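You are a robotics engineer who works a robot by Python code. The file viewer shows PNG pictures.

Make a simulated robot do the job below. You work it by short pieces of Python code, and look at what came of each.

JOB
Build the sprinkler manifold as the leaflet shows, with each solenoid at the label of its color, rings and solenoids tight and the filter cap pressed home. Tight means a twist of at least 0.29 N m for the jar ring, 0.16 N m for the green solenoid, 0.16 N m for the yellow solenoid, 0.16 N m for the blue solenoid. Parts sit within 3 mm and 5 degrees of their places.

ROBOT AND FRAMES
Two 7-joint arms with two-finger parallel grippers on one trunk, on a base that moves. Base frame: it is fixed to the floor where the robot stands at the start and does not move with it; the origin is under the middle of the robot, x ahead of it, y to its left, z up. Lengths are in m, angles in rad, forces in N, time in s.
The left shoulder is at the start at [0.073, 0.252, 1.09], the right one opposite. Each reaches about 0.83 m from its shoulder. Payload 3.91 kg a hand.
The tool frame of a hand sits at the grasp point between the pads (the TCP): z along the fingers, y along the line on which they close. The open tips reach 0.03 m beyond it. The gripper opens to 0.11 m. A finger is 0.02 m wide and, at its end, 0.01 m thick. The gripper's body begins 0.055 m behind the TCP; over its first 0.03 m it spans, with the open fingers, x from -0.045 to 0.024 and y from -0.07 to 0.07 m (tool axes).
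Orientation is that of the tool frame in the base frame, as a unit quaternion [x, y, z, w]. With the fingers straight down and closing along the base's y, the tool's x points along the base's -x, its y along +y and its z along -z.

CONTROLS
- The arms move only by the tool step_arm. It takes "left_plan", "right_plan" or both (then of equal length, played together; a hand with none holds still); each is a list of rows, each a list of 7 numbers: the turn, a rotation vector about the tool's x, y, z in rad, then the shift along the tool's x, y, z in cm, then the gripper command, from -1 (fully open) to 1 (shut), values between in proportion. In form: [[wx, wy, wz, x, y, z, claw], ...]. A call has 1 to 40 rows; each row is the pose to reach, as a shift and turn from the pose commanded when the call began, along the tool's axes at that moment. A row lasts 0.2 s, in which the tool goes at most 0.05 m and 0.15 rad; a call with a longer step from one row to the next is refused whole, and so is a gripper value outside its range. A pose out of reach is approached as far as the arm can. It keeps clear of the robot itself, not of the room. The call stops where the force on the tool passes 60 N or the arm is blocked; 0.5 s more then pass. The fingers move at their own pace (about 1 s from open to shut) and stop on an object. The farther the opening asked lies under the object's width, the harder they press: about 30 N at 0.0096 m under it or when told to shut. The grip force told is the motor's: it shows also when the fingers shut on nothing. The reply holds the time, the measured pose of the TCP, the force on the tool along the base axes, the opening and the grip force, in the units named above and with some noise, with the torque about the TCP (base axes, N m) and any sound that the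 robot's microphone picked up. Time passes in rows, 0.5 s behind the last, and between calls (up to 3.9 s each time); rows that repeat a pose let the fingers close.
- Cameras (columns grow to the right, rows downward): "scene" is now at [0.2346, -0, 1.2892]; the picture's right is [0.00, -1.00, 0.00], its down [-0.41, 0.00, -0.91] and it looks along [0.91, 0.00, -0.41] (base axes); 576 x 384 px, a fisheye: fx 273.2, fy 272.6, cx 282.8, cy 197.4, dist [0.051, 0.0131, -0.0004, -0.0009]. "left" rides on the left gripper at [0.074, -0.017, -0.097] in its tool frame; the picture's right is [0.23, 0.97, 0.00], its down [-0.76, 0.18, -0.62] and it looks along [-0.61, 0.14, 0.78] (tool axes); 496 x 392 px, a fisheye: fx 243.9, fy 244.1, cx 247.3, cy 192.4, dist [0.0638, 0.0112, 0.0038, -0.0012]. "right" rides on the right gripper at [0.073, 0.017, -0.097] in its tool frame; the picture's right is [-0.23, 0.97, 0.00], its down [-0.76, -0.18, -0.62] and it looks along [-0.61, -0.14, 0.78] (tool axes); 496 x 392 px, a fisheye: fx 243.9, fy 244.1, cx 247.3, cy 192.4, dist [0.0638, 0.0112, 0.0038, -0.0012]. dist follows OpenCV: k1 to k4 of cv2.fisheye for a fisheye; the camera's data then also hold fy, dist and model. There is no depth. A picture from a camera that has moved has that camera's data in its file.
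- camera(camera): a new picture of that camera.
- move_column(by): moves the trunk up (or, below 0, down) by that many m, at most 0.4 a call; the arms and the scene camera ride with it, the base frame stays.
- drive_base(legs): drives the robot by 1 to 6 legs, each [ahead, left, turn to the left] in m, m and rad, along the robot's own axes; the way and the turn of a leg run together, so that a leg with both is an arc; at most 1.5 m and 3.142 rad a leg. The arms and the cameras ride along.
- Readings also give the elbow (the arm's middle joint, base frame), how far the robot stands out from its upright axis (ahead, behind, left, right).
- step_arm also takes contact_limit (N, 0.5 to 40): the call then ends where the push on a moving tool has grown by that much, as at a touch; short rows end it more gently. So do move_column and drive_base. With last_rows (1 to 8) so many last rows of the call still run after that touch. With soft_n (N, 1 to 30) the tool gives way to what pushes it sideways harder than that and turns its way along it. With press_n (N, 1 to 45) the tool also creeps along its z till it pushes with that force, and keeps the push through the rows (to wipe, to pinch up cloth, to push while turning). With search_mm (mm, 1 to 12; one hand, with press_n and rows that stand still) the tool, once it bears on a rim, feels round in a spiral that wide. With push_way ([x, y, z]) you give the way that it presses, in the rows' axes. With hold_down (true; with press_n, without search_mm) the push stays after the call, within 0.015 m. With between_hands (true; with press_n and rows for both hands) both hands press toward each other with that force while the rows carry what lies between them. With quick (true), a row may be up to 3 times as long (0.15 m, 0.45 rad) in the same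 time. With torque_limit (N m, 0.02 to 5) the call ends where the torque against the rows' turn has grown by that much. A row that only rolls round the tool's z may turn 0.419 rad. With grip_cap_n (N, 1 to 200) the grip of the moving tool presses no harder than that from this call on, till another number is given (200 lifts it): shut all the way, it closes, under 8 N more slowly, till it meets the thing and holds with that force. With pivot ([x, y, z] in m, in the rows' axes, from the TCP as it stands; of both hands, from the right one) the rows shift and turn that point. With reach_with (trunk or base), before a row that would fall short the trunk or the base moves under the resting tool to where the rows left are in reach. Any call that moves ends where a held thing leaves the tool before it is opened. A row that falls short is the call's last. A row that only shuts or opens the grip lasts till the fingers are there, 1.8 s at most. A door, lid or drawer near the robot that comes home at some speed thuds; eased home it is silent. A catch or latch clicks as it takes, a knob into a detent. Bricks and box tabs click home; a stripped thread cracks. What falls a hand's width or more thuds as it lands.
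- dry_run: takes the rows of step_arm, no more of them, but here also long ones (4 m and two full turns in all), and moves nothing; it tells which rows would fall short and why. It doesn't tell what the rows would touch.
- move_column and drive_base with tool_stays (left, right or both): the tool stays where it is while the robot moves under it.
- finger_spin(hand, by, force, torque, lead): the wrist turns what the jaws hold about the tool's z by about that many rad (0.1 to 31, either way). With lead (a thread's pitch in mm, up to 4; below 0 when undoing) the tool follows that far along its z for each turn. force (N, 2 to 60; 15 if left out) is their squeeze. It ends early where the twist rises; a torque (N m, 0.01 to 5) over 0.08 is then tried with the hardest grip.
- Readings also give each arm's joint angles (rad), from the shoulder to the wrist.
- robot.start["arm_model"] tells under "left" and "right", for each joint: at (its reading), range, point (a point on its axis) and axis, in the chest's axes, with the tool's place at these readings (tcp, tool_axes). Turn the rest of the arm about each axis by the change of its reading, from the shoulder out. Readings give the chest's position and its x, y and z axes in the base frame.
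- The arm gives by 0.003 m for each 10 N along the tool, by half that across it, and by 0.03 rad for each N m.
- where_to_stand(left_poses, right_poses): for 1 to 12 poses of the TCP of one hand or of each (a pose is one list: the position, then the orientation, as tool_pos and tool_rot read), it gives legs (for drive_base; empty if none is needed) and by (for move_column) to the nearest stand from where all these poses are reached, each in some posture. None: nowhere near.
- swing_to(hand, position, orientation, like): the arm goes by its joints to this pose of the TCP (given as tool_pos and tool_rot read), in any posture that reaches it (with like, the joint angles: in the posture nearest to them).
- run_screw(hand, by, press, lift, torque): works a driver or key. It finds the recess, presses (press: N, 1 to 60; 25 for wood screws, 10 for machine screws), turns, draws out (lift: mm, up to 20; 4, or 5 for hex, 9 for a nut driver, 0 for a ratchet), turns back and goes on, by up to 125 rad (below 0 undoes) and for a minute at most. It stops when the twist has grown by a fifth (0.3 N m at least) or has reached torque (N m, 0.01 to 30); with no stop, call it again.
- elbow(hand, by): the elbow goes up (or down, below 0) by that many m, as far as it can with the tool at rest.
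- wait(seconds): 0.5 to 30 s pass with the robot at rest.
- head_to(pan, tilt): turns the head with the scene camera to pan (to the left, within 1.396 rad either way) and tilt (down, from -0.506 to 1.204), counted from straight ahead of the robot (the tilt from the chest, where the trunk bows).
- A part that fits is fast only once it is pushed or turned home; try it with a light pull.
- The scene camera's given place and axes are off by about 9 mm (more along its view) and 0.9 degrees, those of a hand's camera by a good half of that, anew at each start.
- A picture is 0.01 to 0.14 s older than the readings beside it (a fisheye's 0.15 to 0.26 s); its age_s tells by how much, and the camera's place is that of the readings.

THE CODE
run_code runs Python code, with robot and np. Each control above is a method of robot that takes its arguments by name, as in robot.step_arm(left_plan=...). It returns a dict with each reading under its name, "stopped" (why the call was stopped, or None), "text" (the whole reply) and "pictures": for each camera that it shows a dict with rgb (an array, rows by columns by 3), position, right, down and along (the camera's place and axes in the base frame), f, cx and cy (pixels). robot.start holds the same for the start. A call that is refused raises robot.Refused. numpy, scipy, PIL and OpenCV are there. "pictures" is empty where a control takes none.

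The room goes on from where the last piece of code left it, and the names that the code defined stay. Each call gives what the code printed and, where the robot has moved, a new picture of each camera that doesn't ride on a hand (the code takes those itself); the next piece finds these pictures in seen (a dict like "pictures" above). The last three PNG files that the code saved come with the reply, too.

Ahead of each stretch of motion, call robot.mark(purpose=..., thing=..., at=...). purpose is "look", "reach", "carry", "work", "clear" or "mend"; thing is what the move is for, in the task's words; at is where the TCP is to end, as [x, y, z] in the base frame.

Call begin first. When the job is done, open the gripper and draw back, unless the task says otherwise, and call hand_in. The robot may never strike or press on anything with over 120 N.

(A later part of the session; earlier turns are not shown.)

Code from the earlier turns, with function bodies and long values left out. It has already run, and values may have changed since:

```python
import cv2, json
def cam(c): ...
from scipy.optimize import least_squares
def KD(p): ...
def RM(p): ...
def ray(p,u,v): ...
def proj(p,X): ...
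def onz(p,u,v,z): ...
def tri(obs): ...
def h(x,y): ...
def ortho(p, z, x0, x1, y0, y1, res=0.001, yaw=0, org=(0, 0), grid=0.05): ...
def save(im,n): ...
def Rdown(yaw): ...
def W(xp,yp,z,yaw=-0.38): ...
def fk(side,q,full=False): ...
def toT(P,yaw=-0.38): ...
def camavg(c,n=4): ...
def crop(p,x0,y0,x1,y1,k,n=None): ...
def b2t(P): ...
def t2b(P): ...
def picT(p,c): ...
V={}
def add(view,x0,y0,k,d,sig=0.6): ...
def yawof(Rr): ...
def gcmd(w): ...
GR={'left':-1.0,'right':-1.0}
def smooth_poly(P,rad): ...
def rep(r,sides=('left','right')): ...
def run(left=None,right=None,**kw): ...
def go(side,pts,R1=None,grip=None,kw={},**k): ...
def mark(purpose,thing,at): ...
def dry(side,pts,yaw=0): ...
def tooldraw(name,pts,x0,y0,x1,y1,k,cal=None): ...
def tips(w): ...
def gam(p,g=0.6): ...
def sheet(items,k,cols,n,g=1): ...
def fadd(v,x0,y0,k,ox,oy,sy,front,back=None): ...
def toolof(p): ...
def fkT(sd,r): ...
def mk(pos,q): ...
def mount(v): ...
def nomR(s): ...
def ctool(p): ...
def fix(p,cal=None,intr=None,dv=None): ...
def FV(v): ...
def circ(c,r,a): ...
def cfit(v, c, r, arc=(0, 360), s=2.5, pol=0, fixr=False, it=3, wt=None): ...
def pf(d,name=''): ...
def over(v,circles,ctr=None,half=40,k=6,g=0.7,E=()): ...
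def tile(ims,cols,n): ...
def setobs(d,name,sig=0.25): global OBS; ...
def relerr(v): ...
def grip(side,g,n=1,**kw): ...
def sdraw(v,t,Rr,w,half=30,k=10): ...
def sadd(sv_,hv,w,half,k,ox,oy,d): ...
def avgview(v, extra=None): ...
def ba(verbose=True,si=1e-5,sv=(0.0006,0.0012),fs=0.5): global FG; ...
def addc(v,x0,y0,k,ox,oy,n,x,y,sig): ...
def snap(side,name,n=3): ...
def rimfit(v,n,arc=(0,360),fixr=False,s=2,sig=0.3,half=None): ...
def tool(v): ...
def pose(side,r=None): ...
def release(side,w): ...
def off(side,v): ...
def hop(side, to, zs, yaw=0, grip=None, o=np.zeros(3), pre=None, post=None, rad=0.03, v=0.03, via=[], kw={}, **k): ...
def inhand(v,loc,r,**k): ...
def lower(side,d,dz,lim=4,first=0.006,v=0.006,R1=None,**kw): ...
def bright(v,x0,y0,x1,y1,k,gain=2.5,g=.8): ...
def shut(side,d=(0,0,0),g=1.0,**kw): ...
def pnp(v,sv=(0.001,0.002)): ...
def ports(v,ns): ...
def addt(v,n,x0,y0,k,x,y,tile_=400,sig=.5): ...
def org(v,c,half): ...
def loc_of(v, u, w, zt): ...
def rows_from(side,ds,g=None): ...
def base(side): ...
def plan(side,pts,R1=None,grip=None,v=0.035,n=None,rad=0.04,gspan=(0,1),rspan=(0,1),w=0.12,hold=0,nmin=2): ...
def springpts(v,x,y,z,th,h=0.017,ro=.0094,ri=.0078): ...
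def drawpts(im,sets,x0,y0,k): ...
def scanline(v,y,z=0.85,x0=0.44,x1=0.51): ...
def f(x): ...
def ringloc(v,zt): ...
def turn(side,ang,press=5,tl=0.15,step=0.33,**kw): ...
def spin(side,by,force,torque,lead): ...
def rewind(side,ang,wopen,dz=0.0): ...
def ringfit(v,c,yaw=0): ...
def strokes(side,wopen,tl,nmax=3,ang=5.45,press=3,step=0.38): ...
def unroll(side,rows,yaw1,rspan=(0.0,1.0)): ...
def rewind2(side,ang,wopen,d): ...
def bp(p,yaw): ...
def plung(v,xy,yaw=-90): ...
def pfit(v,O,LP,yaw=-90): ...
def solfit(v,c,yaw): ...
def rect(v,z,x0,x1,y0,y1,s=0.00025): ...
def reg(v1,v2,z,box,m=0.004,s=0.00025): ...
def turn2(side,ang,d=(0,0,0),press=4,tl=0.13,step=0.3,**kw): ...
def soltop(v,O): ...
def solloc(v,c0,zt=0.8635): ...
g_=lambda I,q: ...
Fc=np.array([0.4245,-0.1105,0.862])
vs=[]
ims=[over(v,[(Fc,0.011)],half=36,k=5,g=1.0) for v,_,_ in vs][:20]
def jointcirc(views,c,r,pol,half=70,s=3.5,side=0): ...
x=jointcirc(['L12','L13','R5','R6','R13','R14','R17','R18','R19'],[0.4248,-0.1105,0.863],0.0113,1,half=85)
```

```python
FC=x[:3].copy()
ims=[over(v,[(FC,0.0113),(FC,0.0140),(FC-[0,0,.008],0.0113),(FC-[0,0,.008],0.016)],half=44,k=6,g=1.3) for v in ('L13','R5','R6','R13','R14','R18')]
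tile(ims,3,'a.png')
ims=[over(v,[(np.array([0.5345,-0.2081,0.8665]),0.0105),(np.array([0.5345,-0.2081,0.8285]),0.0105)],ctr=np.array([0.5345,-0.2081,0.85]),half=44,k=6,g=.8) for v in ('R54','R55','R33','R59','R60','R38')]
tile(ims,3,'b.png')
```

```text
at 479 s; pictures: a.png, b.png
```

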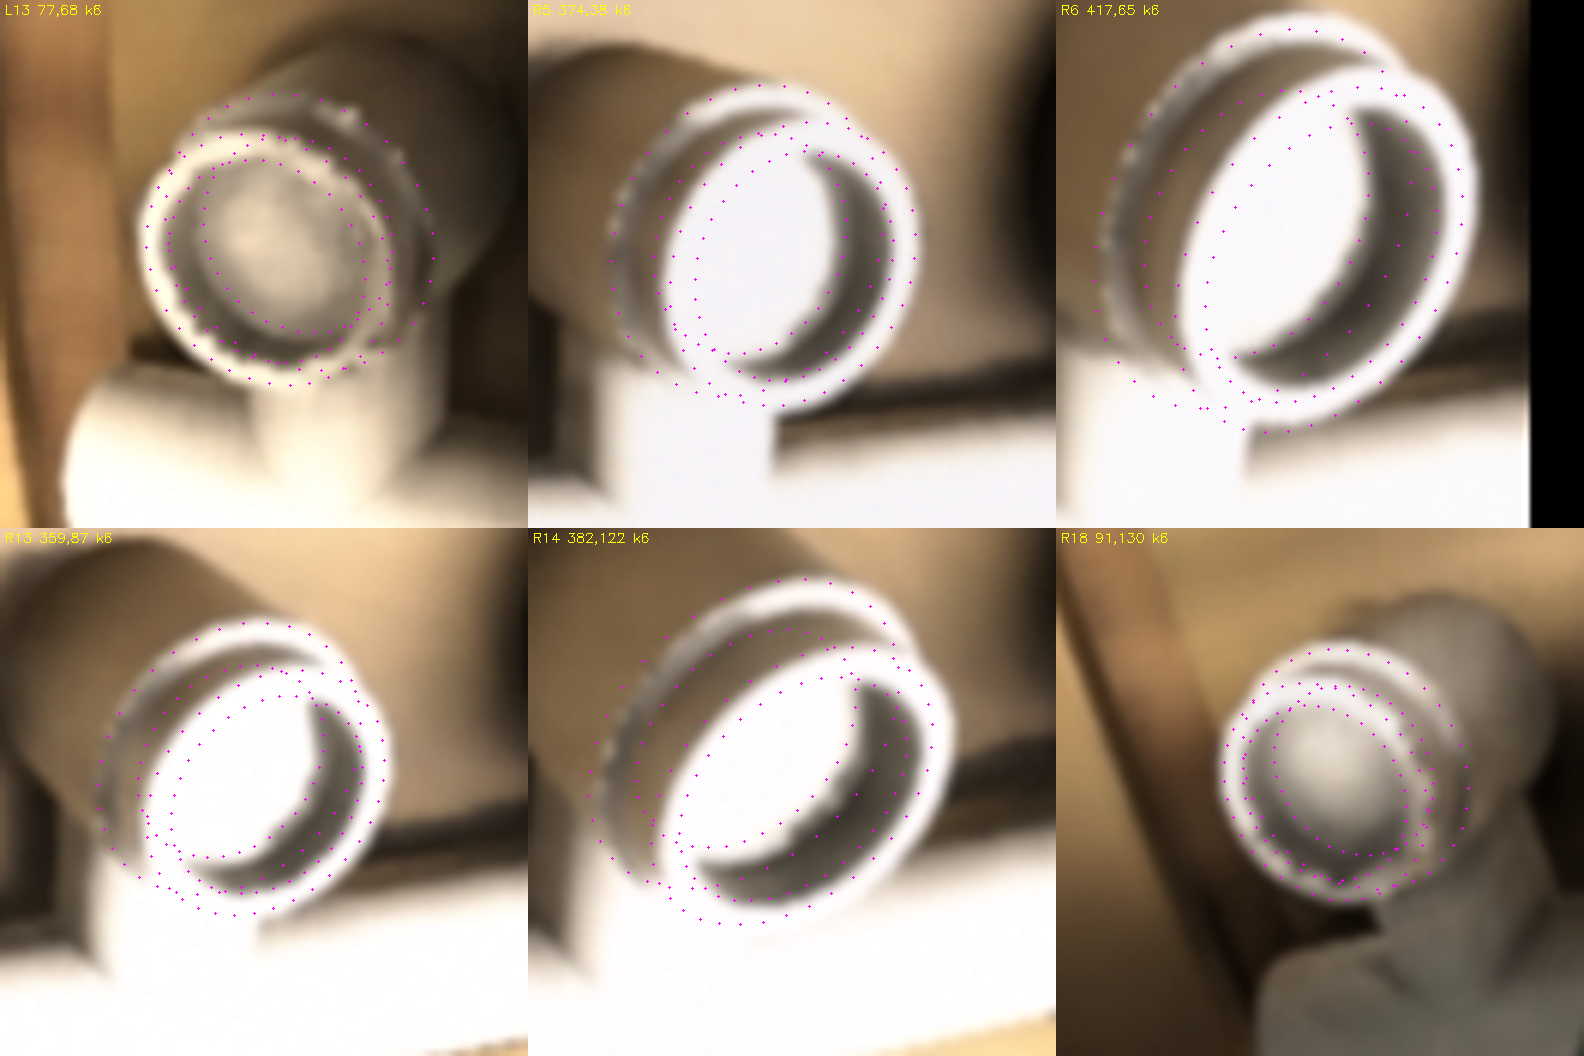

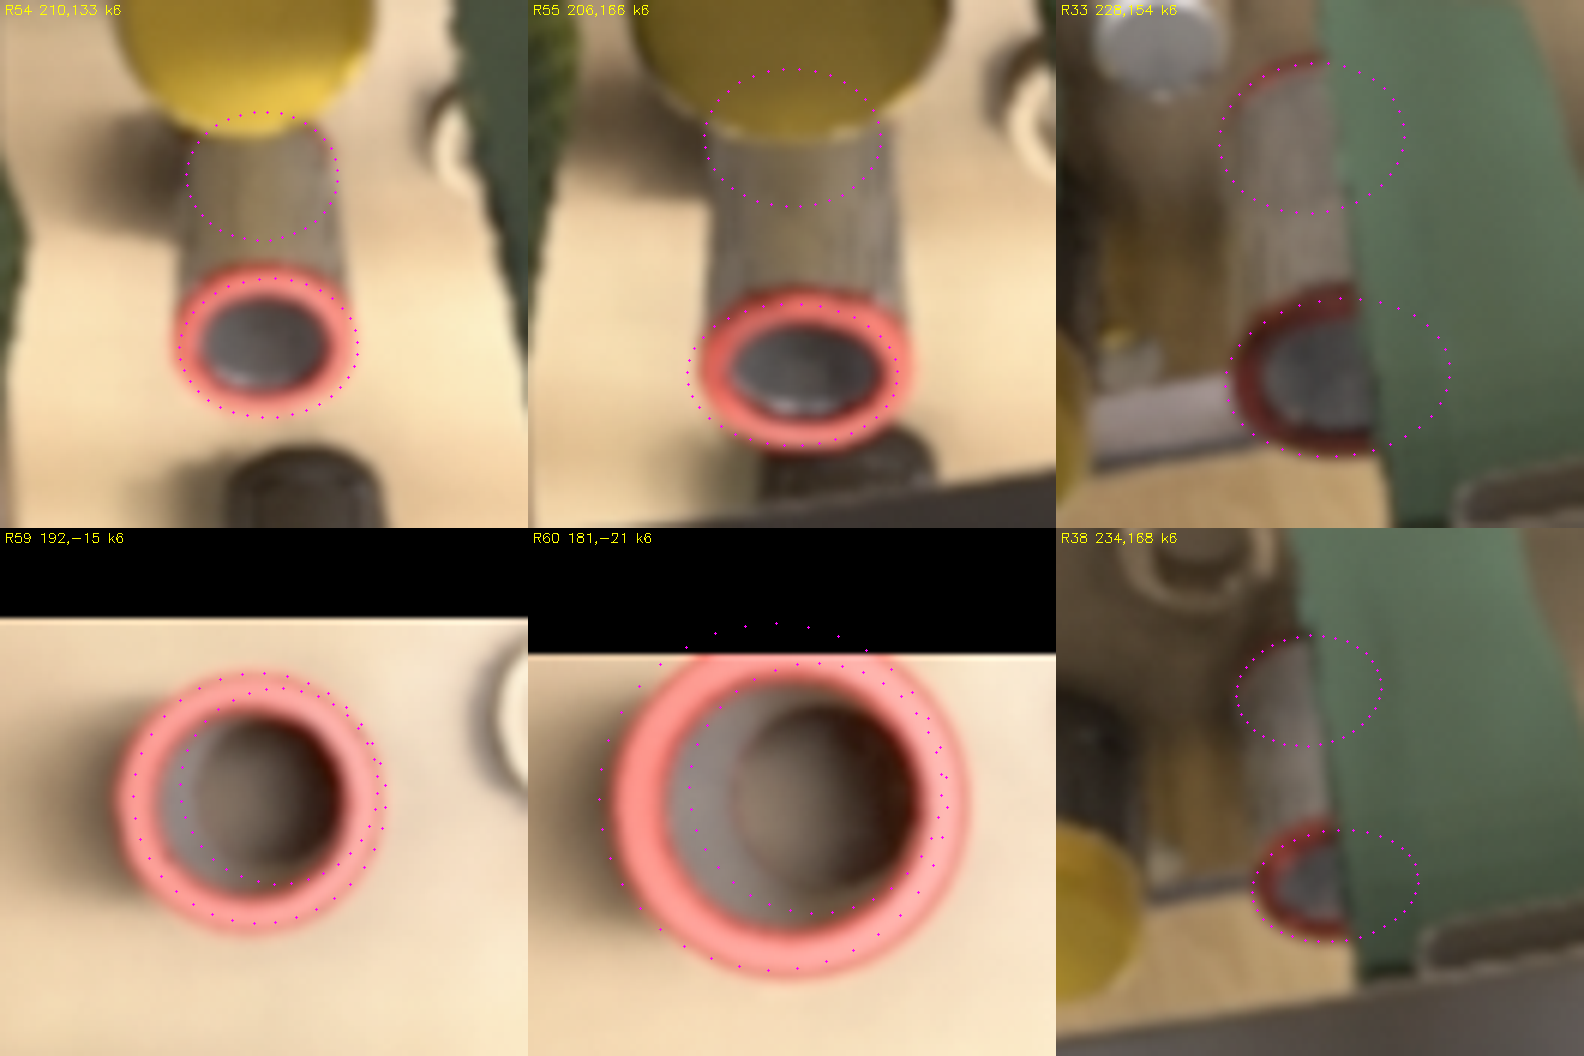

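```python
mark('reach','filter screen',[0.5345,-0.2081,0.877])
r=hop('right',[0.5352,-0.2078,0.914],0.943,0.0,gcmd(0.038),pre=gcmd(0.040),v=.037,rad=.02,rspan=(.1,.9))
snap('right','R66');snap('left','L50');snap('scene','S16')
t=ctool(V['R66'])[0];print(t,ctool(V['L50'])[0])
s=cfit('R66',[0.5352,-0.2078,0.8665],0.0078,pol=1,s=4,wt=[1,-.5,-.5]);pf(s,'screen inner')
s2=cfit('R66',s['c'],0.011,pol=-1,s=2,wt=[1,-.5,-.5],arc=(-90,90));pf(s2,'screen outer')
k=cfit('L50',[0.6187,0.2327,0.866],0.016,pol=-1,s=5,wt=[0,-1,0],arc=(-100,100));pf(k,'cap outer')
kb=cfit('L50',[0.6187,0.2327,0.8285],0.016,pol=1,s=5,wt=[0,1,0],arc=(110,250));pf(kb,'cap base')
tile([over('R66',[(s['c'],s['r']),(s2['c'],s2['r']),(s['c']*[1,1,0]+[0,0,.8285],0.011)],half=55,k=7,g=.8,E=[s['E']]),over('L50',[(k['c'],k['r']),(kb['c'],kb['r'])],half=55,k=7,g=.8,E=[k['E'],kb['E']])],2,'a.png')
crop(gam(V['S16'],.8),160,190,450,330,5,'b.png')
```

```text
right p [ 0.532  -0.2091  0.9107] yaw -0.009 tilt [-0.0032  0.0054] F [ 1.1 -0.5 -0.3] T [-0.01 -0.02  0.03] w 0.0389 gf 0.2 q [1.957, 0.878, -1.417, 1.733, -1.635, 1.639, -2.286]
   {'stopped': None, 't': 483.4, "right joints allow a turn about the tool's z of": [5.236, -0.698]} {}
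[ 0.5322 -0.2087  0.9115] [0.6168 0.2338 0.9247]
screen inner R66 c [ 0.5336 -0.2077  0.8665] r 8.00 rms 0.15 n 65/72
screen outer R66 c [ 0.5334 -0.2074  0.8665] r 11.04 rms 0.28 n 15/36
cap outer L50 c [0.6192 0.2335 0.866 ] r 18.38 rms 0.29 n 29/40
cap base L50 c [0.6182 0.2329 0.8285] r 18.19 rms 0.06 n 23/28
at 483 s; pictures: scene, a.png, b.png
```

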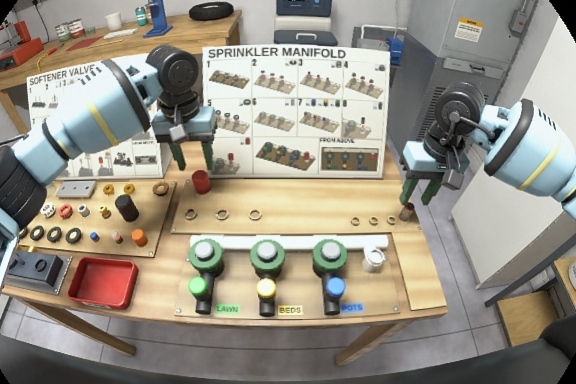

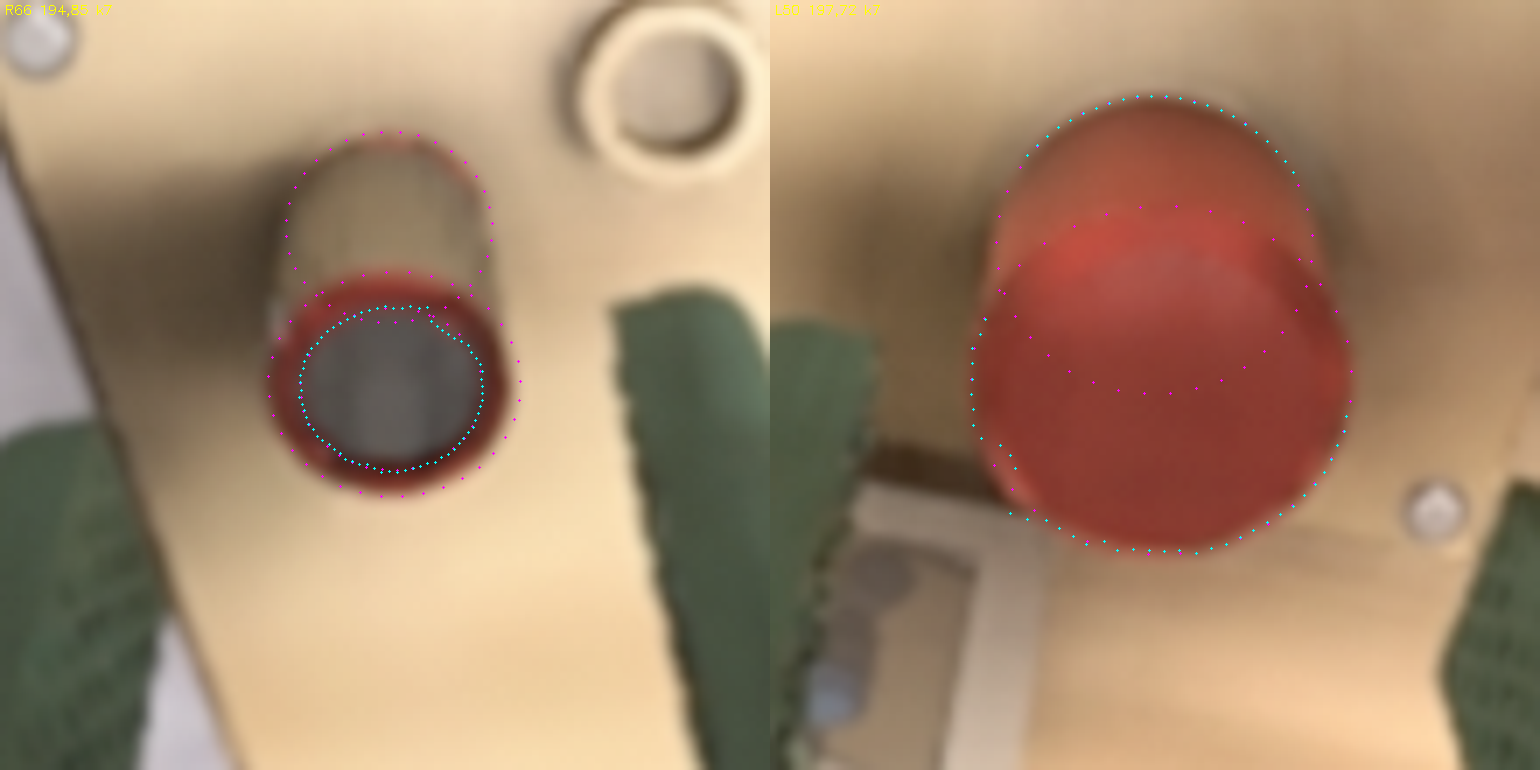

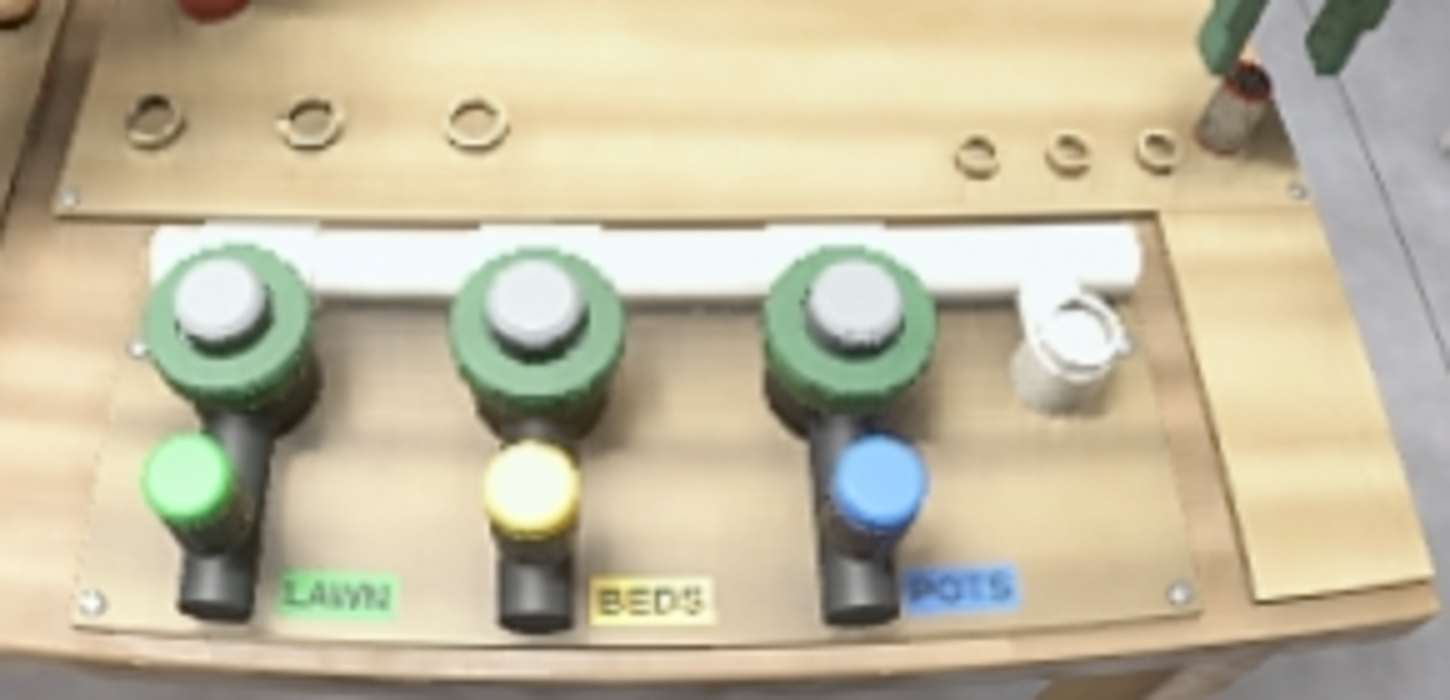

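```python
tl_=np.array([0.6187,0.2331,0.879])-off('left','L50');tr_=np.array([0.5336,-0.2076,0.877])-off('right','R66')
ll=plan('left',[tl_+[0,0,.028],tl_],0,n=6,rad=.005,rspan=(0,.4));rr=plan('right',[tr_+[0,0,.024],tr_],0.0,n=6,rad=.005,rspan=(0,.4))
r=run(left=ll,right=rr,contact_limit=4)
snap('left','L51');snap('right','R67')
tR=ctool(V['R67'])[0];tL=ctool(V['L51'])[0];print(tL,tR)
s=cfit('R67',[0.5336,-0.2077,0.8665],0.008,pol=1,s=4,wt=[1,-.5,-.5]);pf(s,'screen inner');print(s['c']-tR)
k=cfit('L51',[0.6187,0.2331,0.866],0.0183,pol=-1,s=4,wt=[0,-1,0],arc=(-100,100),fixr=True);pf(k,'cap outer');print(k['c']-tL)
kb=cfit('L51',[0.6187,0.2331,0.8285],0.0182,pol=1,s=4,wt=[0,1,0],arc=(110,250),fixr=True);pf(kb,'cap base');print(kb['c']-tL)
tile([over('R67',[(s['c'],s['r']),(s['c'],0.011),(s['c']*[1,1,0]+[0,0,.8285],0.011)],half=65,k=6,g=.8,E=[s['E']]),over('L51',[(k['c'],k['r']),(kb['c'],kb['r'])],half=65,k=6,g=.8,E=[k['E'],kb['E']])],2,'a.png')
```

```text
left p [0.621  0.2323 0.8788] yaw 0.005 tilt [ 0.0048 -0.003 ] F [ 0.3 -0.3 -0.4] T [-0.   -0.02  0.01] w 0.0496 gf 0.1 q [1.892, 0.426, -1.361, 1.248, 1.367, -1.634, 0.803]
right p [ 0.5339 -0.2075  0.8777] yaw -0.001 tilt [-0.0013  0.0059] F [-0.7 -0.3  1. ] T [-0.   -0.01  0.  ] w 0.0389 gf 0.1 q [1.897, 0.867, -1.438, 1.717, -1.684, 1.578, -2.3]
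   {'stopped': None, 't': 485.8, "left joints allow a turn about the tool's z of": [3.665, -2.269], "right joints allow a turn about the tool's z of": [5.236, -0.698]} {}
[0.6207 0.2321 0.8785] [ 0.5342 -0.2066  0.8767]
screen inner R67 c [ 0.535  -0.2077  0.8665] r 8.04 rms 0.44 n 53/72
[ 0.0008 -0.0011 -0.0102]
cap outer L51 c [0.6216 0.2335 0.866 ] r 18.30 rms 0.34 n 25/40
[ 0.0009  0.0014 -0.0125]
cap base L51 c [0.6195 0.2326 0.8285] r 18.20 rms 0.14 n 22/28
[-0.0011  0.0005 -0.05  ]
at 486 s; pictures: scene, a.png
```

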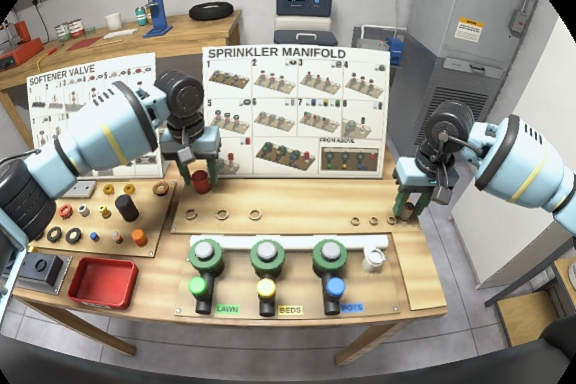

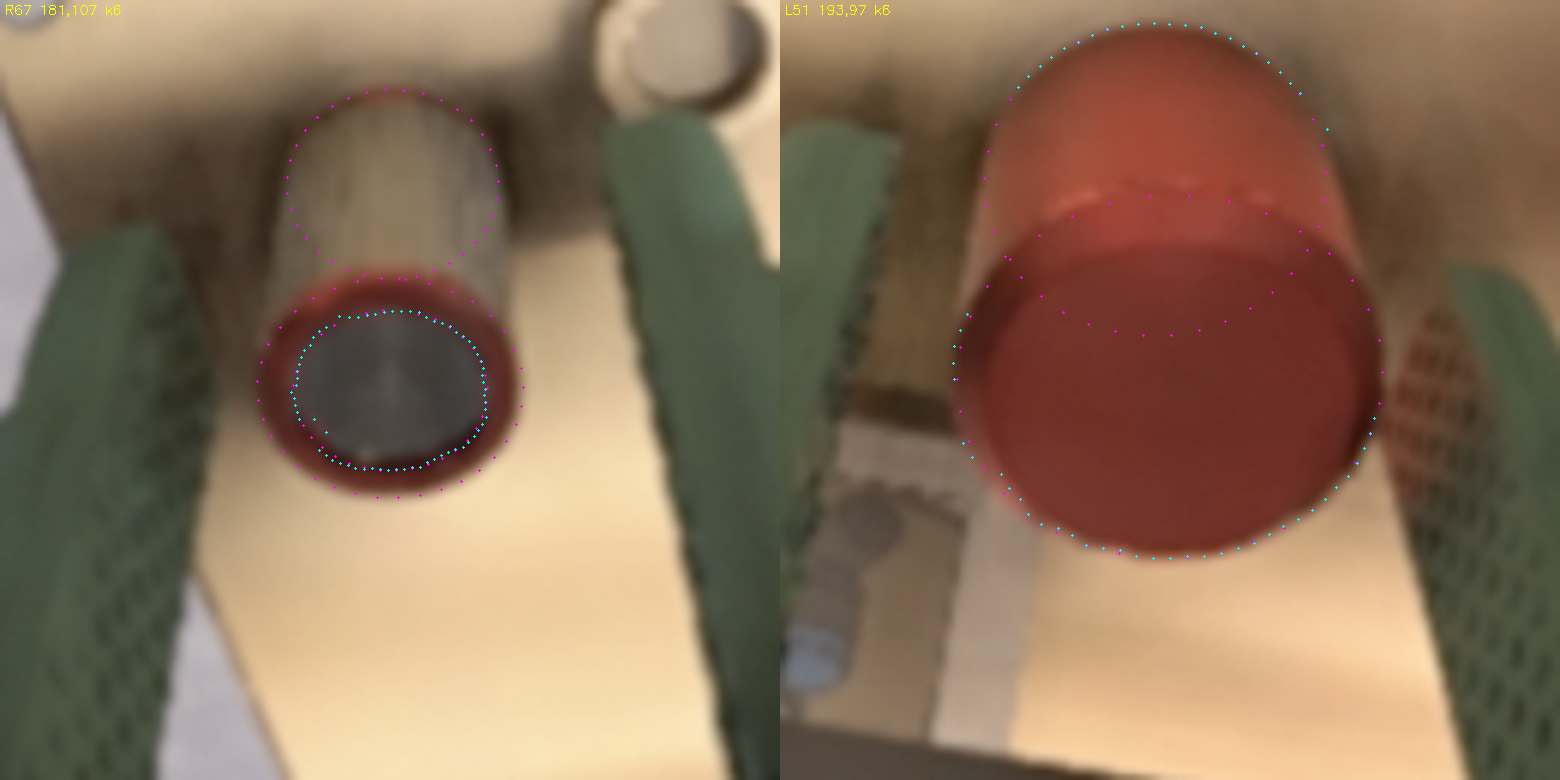

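```python
sl=[float(x) for x in pose('left')[1].inv().apply([-0.0008,0.0005,0])*100];sr=[float(x) for x in pose('right')[1].inv().apply([0.0006,-0.001,0])*100]
r=run(left=[[0,0,0,*sl,GR['left']],[0,0,0,*sl,1.0]],right=[[0,0,0,*sr,GR['right']],[0,0,0,*sr,1.0]],grip_cap_n=13)
snap('left','L52');snap('right','R68')
LF=(ctool(V['R68'])[0][2]+pose('right')[0][2])/2-0.8285;LC=(ctool(V['L52'])[0][2]+pose('left')[0][2])/2-0.8285;print(LF,LC)
if 0.018<r['right_grip_width']<0.024:
    mark('carry','filter screen',[0.4259,-0.1099,0.903])
    r=hop('right',[0.4262,-0.1099,0.8629+LF+0.022],0.8629+LF+0.024,0.0,v=.033,rad=.03)
    snap('right','R69');t=ctool(V['R69'])[0];print(t)
    tile([np.array(crop(gam(V['R68'],.7),190,100,310,220,7)),over('R69',[(FC,0.0113),(FC,0.014),(t-[0,0,LF],0.011),(t-[0,0,LF-0.038],0.008)],ctr=t-[0,0,LF-0.005],half=60,k=7,g=.9)],2,'a.png')
```

```text
left p [0.6188 0.2344 0.8782] yaw -0.001 tilt [-0.0035 -0.0028] F [ 0.3 -0.5  0. ] T [0.04 0.01 0.  ] w 0.0353 gf 11.2 q [1.89, 0.426, -1.36, 1.246, 1.37, -1.639, 0.796]
right p [ 0.5355 -0.2089  0.8768] yaw 0.005 tilt [ 0.0024 -0.0015] F [-0.2  0.2 -0.5] T [-0.05 -0.02  0.01] w 0.0214 gf 11.5 q [1.897, 0.867, -1.44, 1.719, -1.693, 1.576, -2.306]
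   {'stopped': None, 't': 487.2, "left joints allow a turn about the tool's z of": [3.665, -2.443], "right joints allow a turn about the tool's z of": [5.236, -0.698]} {}
0.048267763605025715 0.049607797813208565
right p [ 0.4241 -0.11    0.9324] yaw -0.006 tilt [-0.0008  0.0039] F [-0.5 -0.8  0.4] T [ 0.01  0.02 -0.01] w 0.0213 gf 10.7 q [1.969, 0.798, -1.396, 2.142, -1.583, 1.688, -1.801]
   {'stopped': None, 't': 489.2, "right joints allow a turn about the tool's z of": [4.712, -1.047]} {}
[ 0.4252 -0.1092  0.933 ]
at 489 s; pictures: scene, a.png
```

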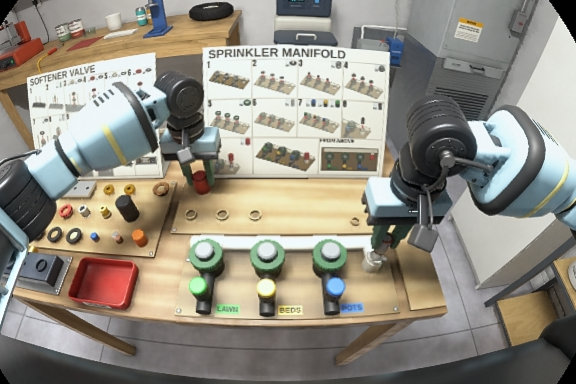

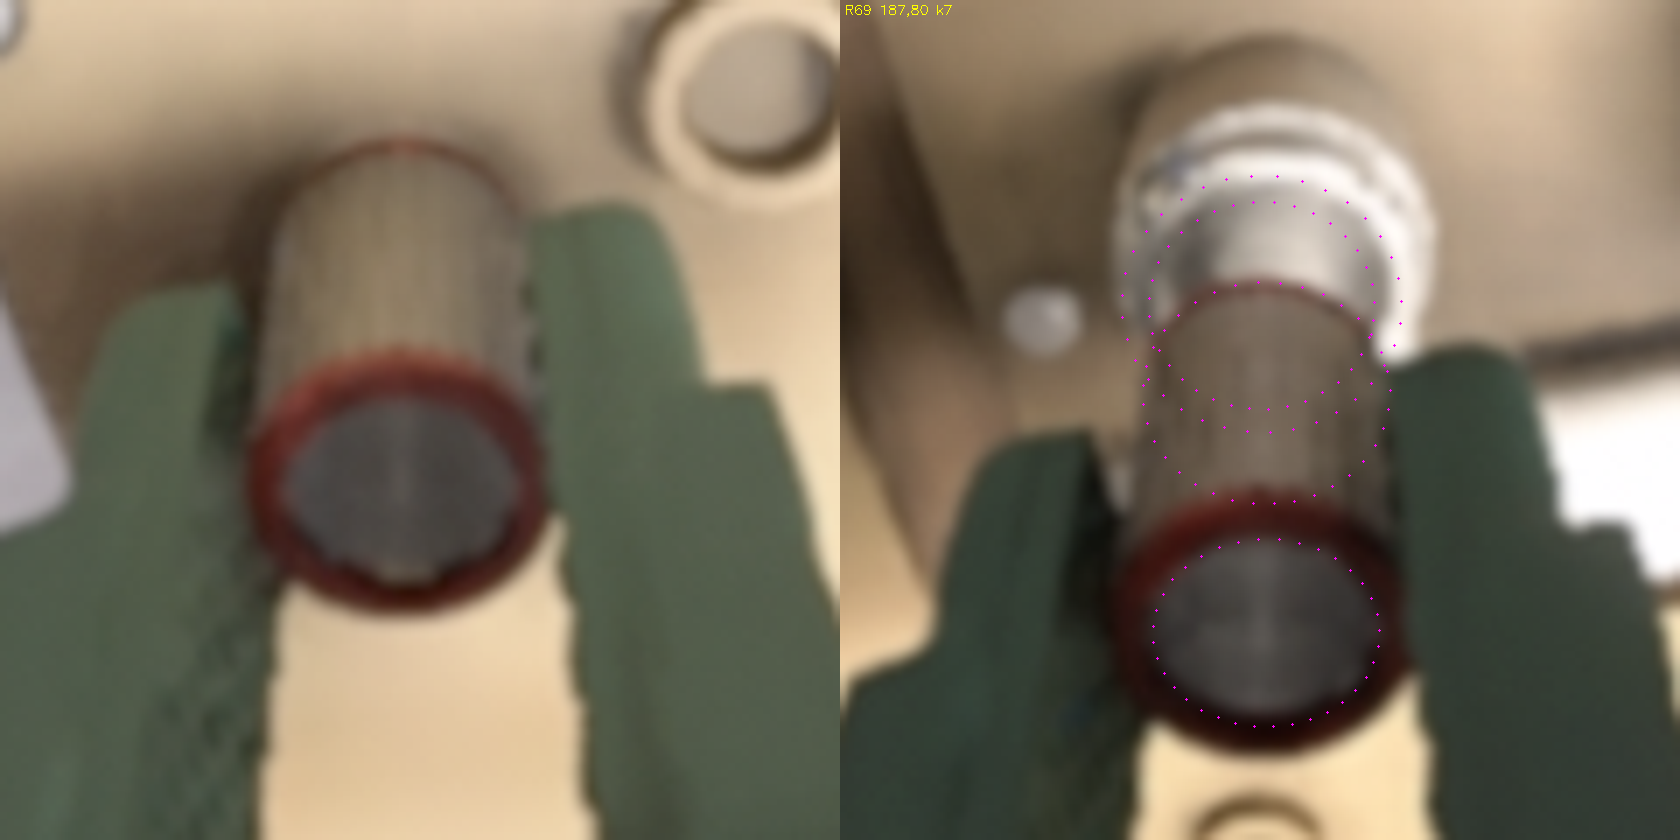

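```python
v='R69';t,Rr=tool(v)
c0=FC+[-0.0025,0.0008,0]
i1=cfit(v,c0,0.0115,pol=1,s=2,arc=(85,215));pf(i1,'inner')
o1=cfit(v,c0,0.014,pol=-1,s=1.5,arc=(125,215),fixr=True);pf(o1,'outer')
s1=cfit(v,c0-[0,0,.008],0.0165,pol=-1,s=2.5,arc=(70,290));pf(s1,'shoulder')
f1=cfit(v,[c0[0],c0[1],0.8285],0.0165,pol=1,s=3,arc=(110,200),fixr=True);pf(f1,'foot')
b=cfit(v,t-[0,0,LF],0.011,pol=1,s=2,arc=(115,235),fixr=True);pf(b,'screen bottom')
print(reg('R28',v,0.8285,(0.345,0.356,-0.086,-0.045),s=0.0001,m=0.004))
print(reg('R28',v,0.8300,(0.424,0.438,-0.149,-0.135),s=0.0001,m=0.004))
tile([over(v,[(i1['c'],i1['r']),(o1['c'],0.014),(s1['c'],s1['r']),(f1['c'],0.0165),(b['c'],0.011)],ctr=c0,half=42,k=11,g=1.2,E=[i1['E'],o1['E'],s1['E'],f1['E'],b['E']])],1,'a.png')
crop(gam(V[v],.8),0,0,496,280,3,'b.png')
```

```text
inner R69 c [ 0.4245 -0.1085  0.8629] r 11.99 rms 0.22 n 26/26
outer R69 c [ 0.4236 -0.1085  0.8629] r 14.00 rms 0.40 n 15/18
shoulder R69 c [ 0.4243 -0.1082  0.8549] r 16.84 rms 0.22 n 38/44
foot R69 c [ 0.4235 -0.1078  0.8285] r 16.50 rms 0.00 n 17/18
screen bottom R69 c [ 0.4248 -0.1094  0.8847] r 11.00 rms 0.14 n 22/24
(array([0.0027, 0.004 ]), 0.06280920654535294)
(array([0.004 , 0.0026]), 0.2789945602416992)
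at 489 s; pictures: a.png, b.png
```

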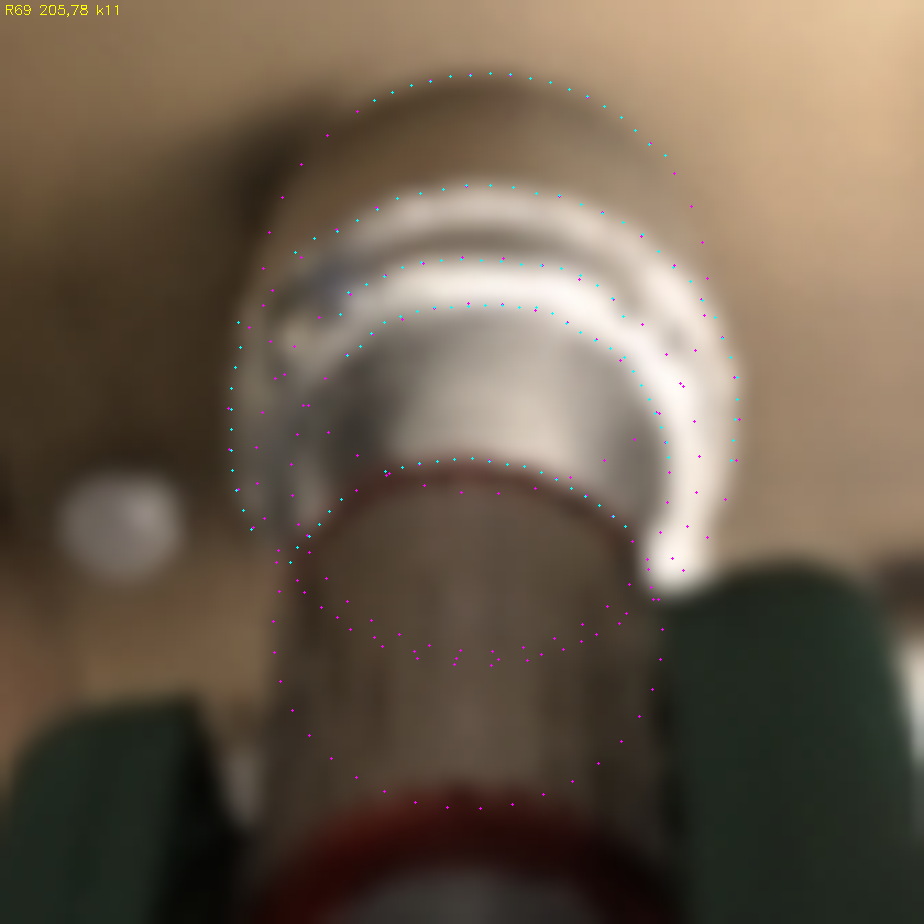

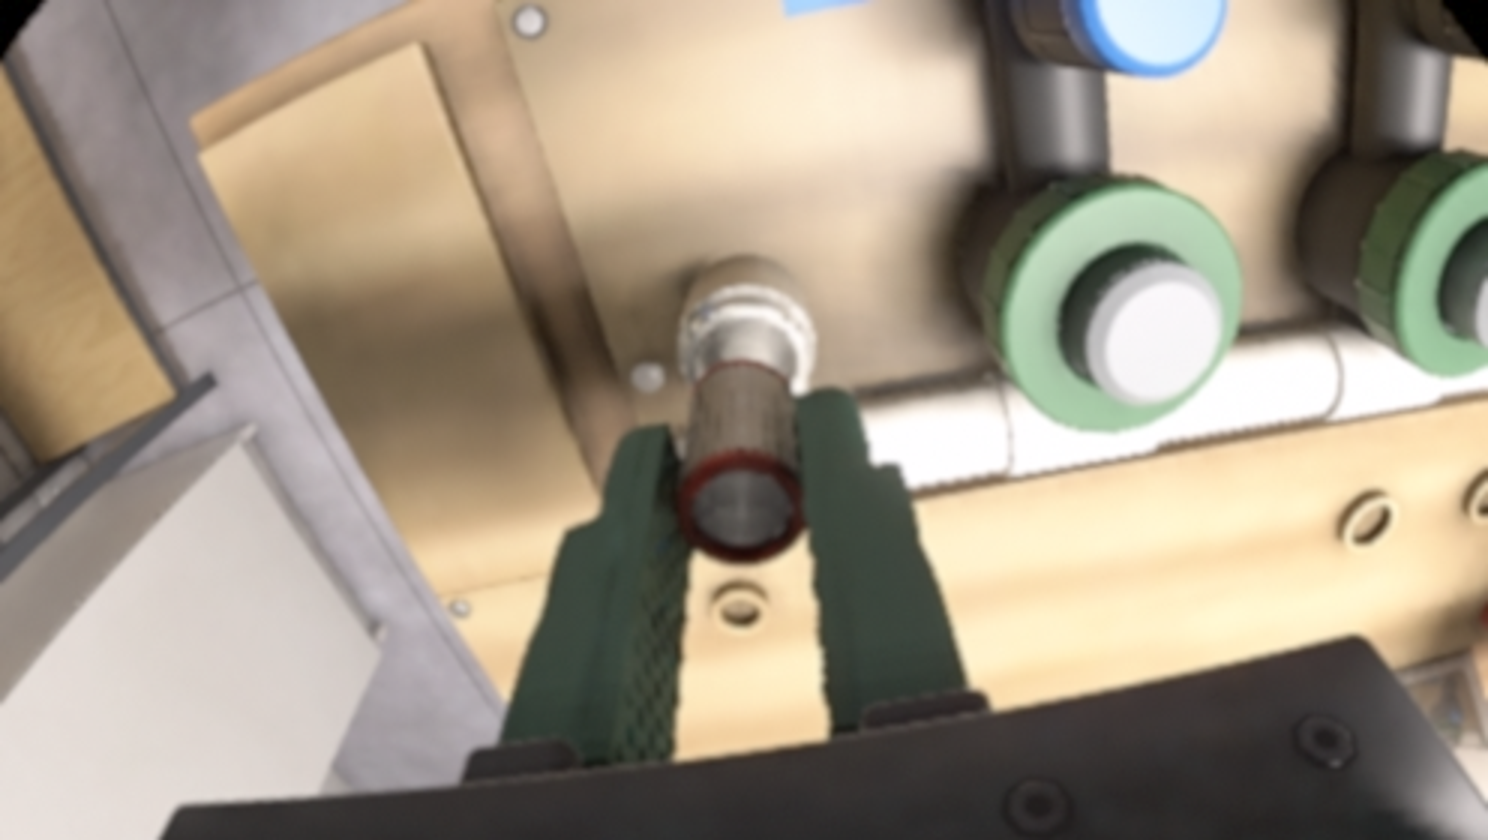

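```python
r=lower('right',(-0.0005,0.0013),0.036,lim=3,first=0.008,v=0.007)
p=pose('right')[0]; print('screen bottom',p[2]-LF)
snap('right','R70');t=ctool(V['R70'])[0];print(t)
v='R70';c0=np.array([0.4242,-0.1083,0.8629])
s1=cfit(v,c0-[0,0,.008],0.0168,pol=-1,s=3,arc=(110,250),fixr=True);pf(s1,'shoulder')
b=cfit(v,t-[0.0004,0.0002,LF],0.011,pol=1,s=1.2,arc=(115,235),fixr=True);pf(b,'screen bottom')
tile([over(v,[(s1['c'],s1['r']),(s1['c']+[0,0,.008],0.0118)],ctr=c0,half=45,k=11,g=.9)],1,'a.png')
```

```text
right p [ 0.4244 -0.1089  0.9126] yaw -0.006 tilt [0.0011 0.0043] F [-0.1  0.2 -0.2] T [-0.01 -0.   -0.01] w 0.0213 gf 11.4 q [1.929, 0.796, -1.417, 2.143, -1.634, 1.662, -1.803]
   {'stopped': "stopped in row 5 (right hand): the force on the tool changed by as much as was asked; the commanded pose now lies on the row's line, as far along as the tool got", 't': 491.1, "right joints allow a turn about the tool's z of": [4.712, -1.047], 'stopped in row 5 (right hand)': "the force on the tool changed by as much as was asked; the commanded pose now lies on the row's line, as far along as the tool got"} {}
screen bottom 0.8643322363949743
[ 0.4247 -0.1078  0.9122]
shoulder R70 c [ 0.4251 -0.1101  0.8549] r 16.80 rms 0.31 n 17/28
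screen bottom R70 c [ 0.424  -0.1076  0.8639] r 11.00 rms 0.23 n 12/24
at 491 s; pictures: scene, a.png
```

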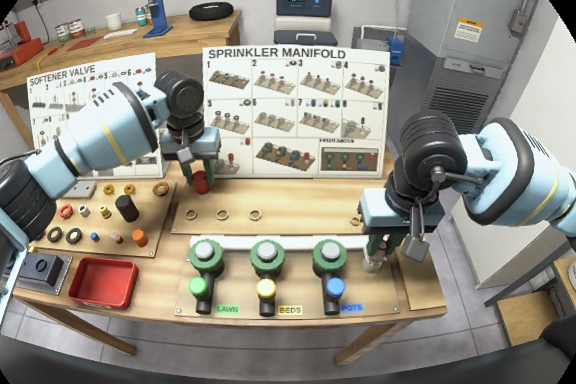

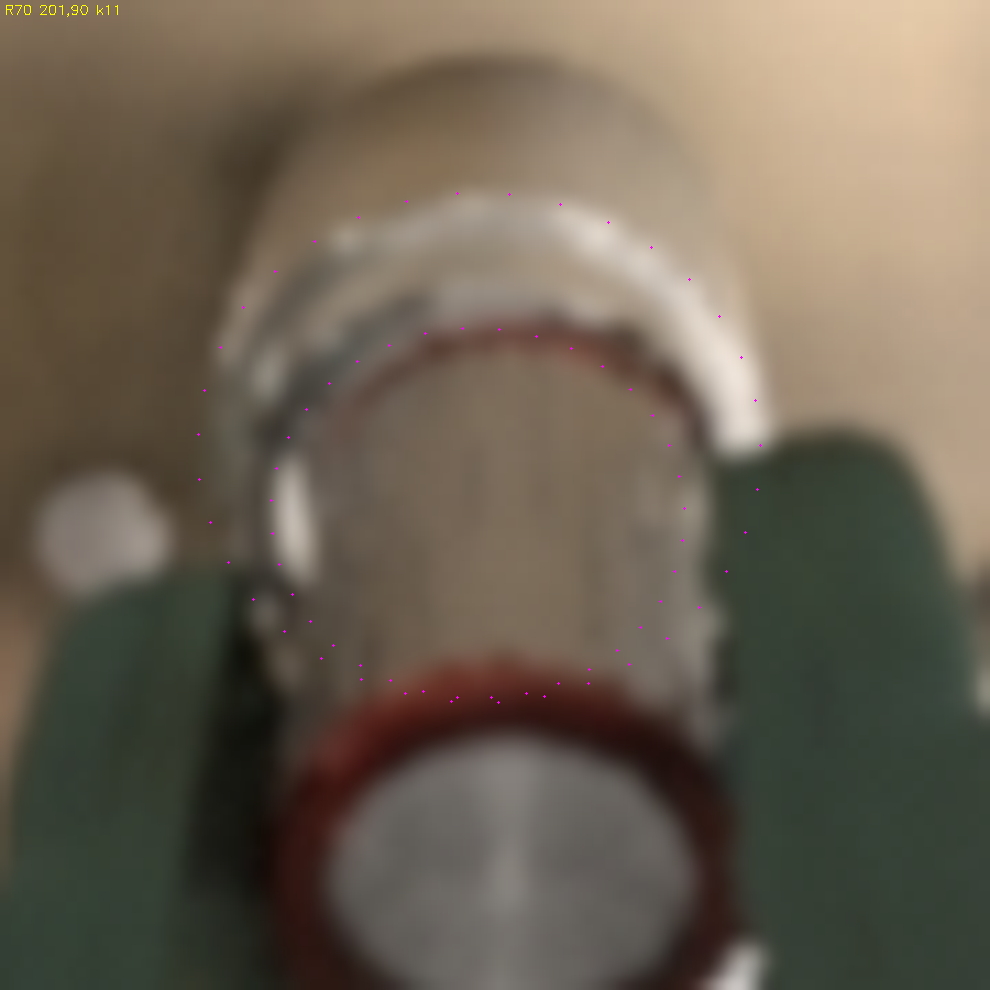

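```python
f2=cfit(v,[0.4243,-0.1092,0.8285],0.0165,pol=1,s=3,arc=(110,200),fixr=True);pf(f2,'foot');print('moved',f2['c']-f1['c'])
print(reg('R69','R70',0.8300,(0.418,0.436,-0.150,-0.132),s=0.0001,m=0.003))
print(reg('R69','R70',0.8549,(0.404,0.412,-0.126,-0.091),s=0.0001,m=0.003))
s3=cfit(v,[0.4249,-0.1095,0.8549],0.0168,pol=-1,s=1.5,arc=[(95,200),(255,275)],fixr=True);pf(s3,'shoulder')
A=rect('R69',0.8549,0.395,0.445,-0.135,-0.085,0.0001);B=rect('R70',0.8549,0.395,0.445,-0.135,-0.085,0.0001)
for I in(A,B): cv2.circle(I,(int(round((-0.1082+.135)*1e4)),int(round((0.4243-.395)*1e4))),168,(255,0,255),1)
tile([np.kron(g_(A,.8),np.ones((1,1,1),np.uint8)),g_(B,.8)],2,'a.png')
```

```text
foot R70 c [ 0.4245 -0.109   0.8285] r 16.50 rms 0.15 n 17/18
moved [ 0.001  -0.0012  0.    ]
(array([ 0.0006, -0.0011]), 0.8743553161621094)
(array([ 0.001 , -0.0012]), 0.6241349577903748)
shoulder R70 c [ 0.4252 -0.1098  0.8549] r 16.80 rms 0.32 n 17/25
at 491 s; pictures: a.png
```

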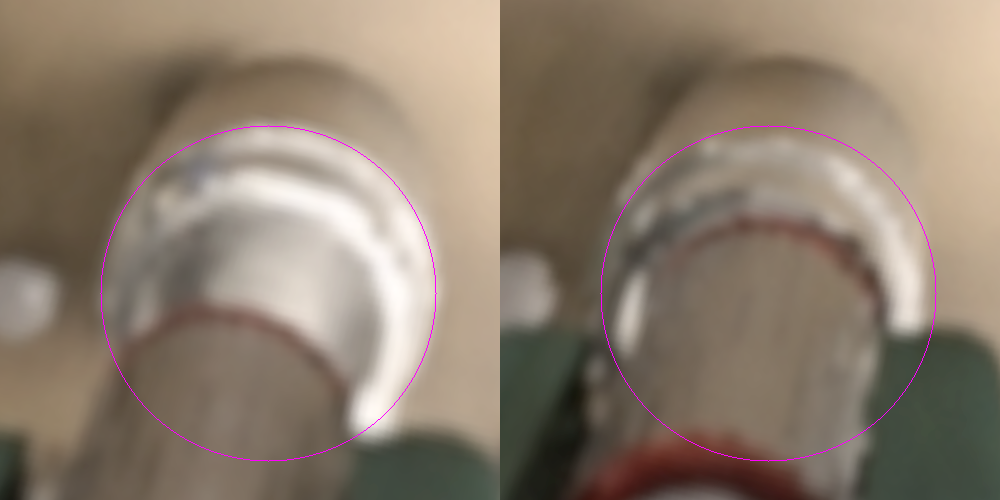

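```python
d=np.array([0.0008,-0.0014,0])
r=run(right=rows_from('right',[d*.7+[0,0,.0005],d+[0,0,0],d+[0,0,-.0025],d+[0,0,-.005],d+[0,0,-.0075],d+[0,0,-.010],d+[0,0,-.0125],d+[0,0,-.015]]),contact_limit=3)
p=pose('right')[0]; print('screen bottom',p[2]-LF)
snap('right','R71');t=ctool(V['R71'])[0];print(t)
print(reg('R69','R71',0.8300,(0.418,0.436,-0.150,-0.132),s=0.0001,m=0.003))
tile([over('R71',[(c0,0.0118)],ctr=c0,half=55,k=9,g=.9)],1,'a.png')
```

```text
right p [ 0.425  -0.1106  0.9127] yaw -0.006 tilt [0.0011 0.0043] F [-0.1  0.3 -1.3] T [-0.03 -0.    0.04] w 0.0213 gf 11.6 q [1.929, 0.801, -1.417, 2.143, -1.634, 1.662, -1.806]
   {'stopped': "stopped in row 4 (right hand): the force on the tool changed by as much as was asked; the commanded pose now lies on the row's line, as far along as the tool got", 't': 492.4, "right joints allow a turn about the tool's z of": [4.712, -1.047], 'stopped in row 4 (right hand)': "the force on the tool changed by as much as was asked; the commanded pose now lies on the row's line, as far along as the tool got"} {}
screen bottom 0.8644322363949742
[ 0.4255 -0.11    0.9124]
(array([ 0.0019, -0.0019]), 0.8535626530647278)
at 492 s; pictures: scene, a.png
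```

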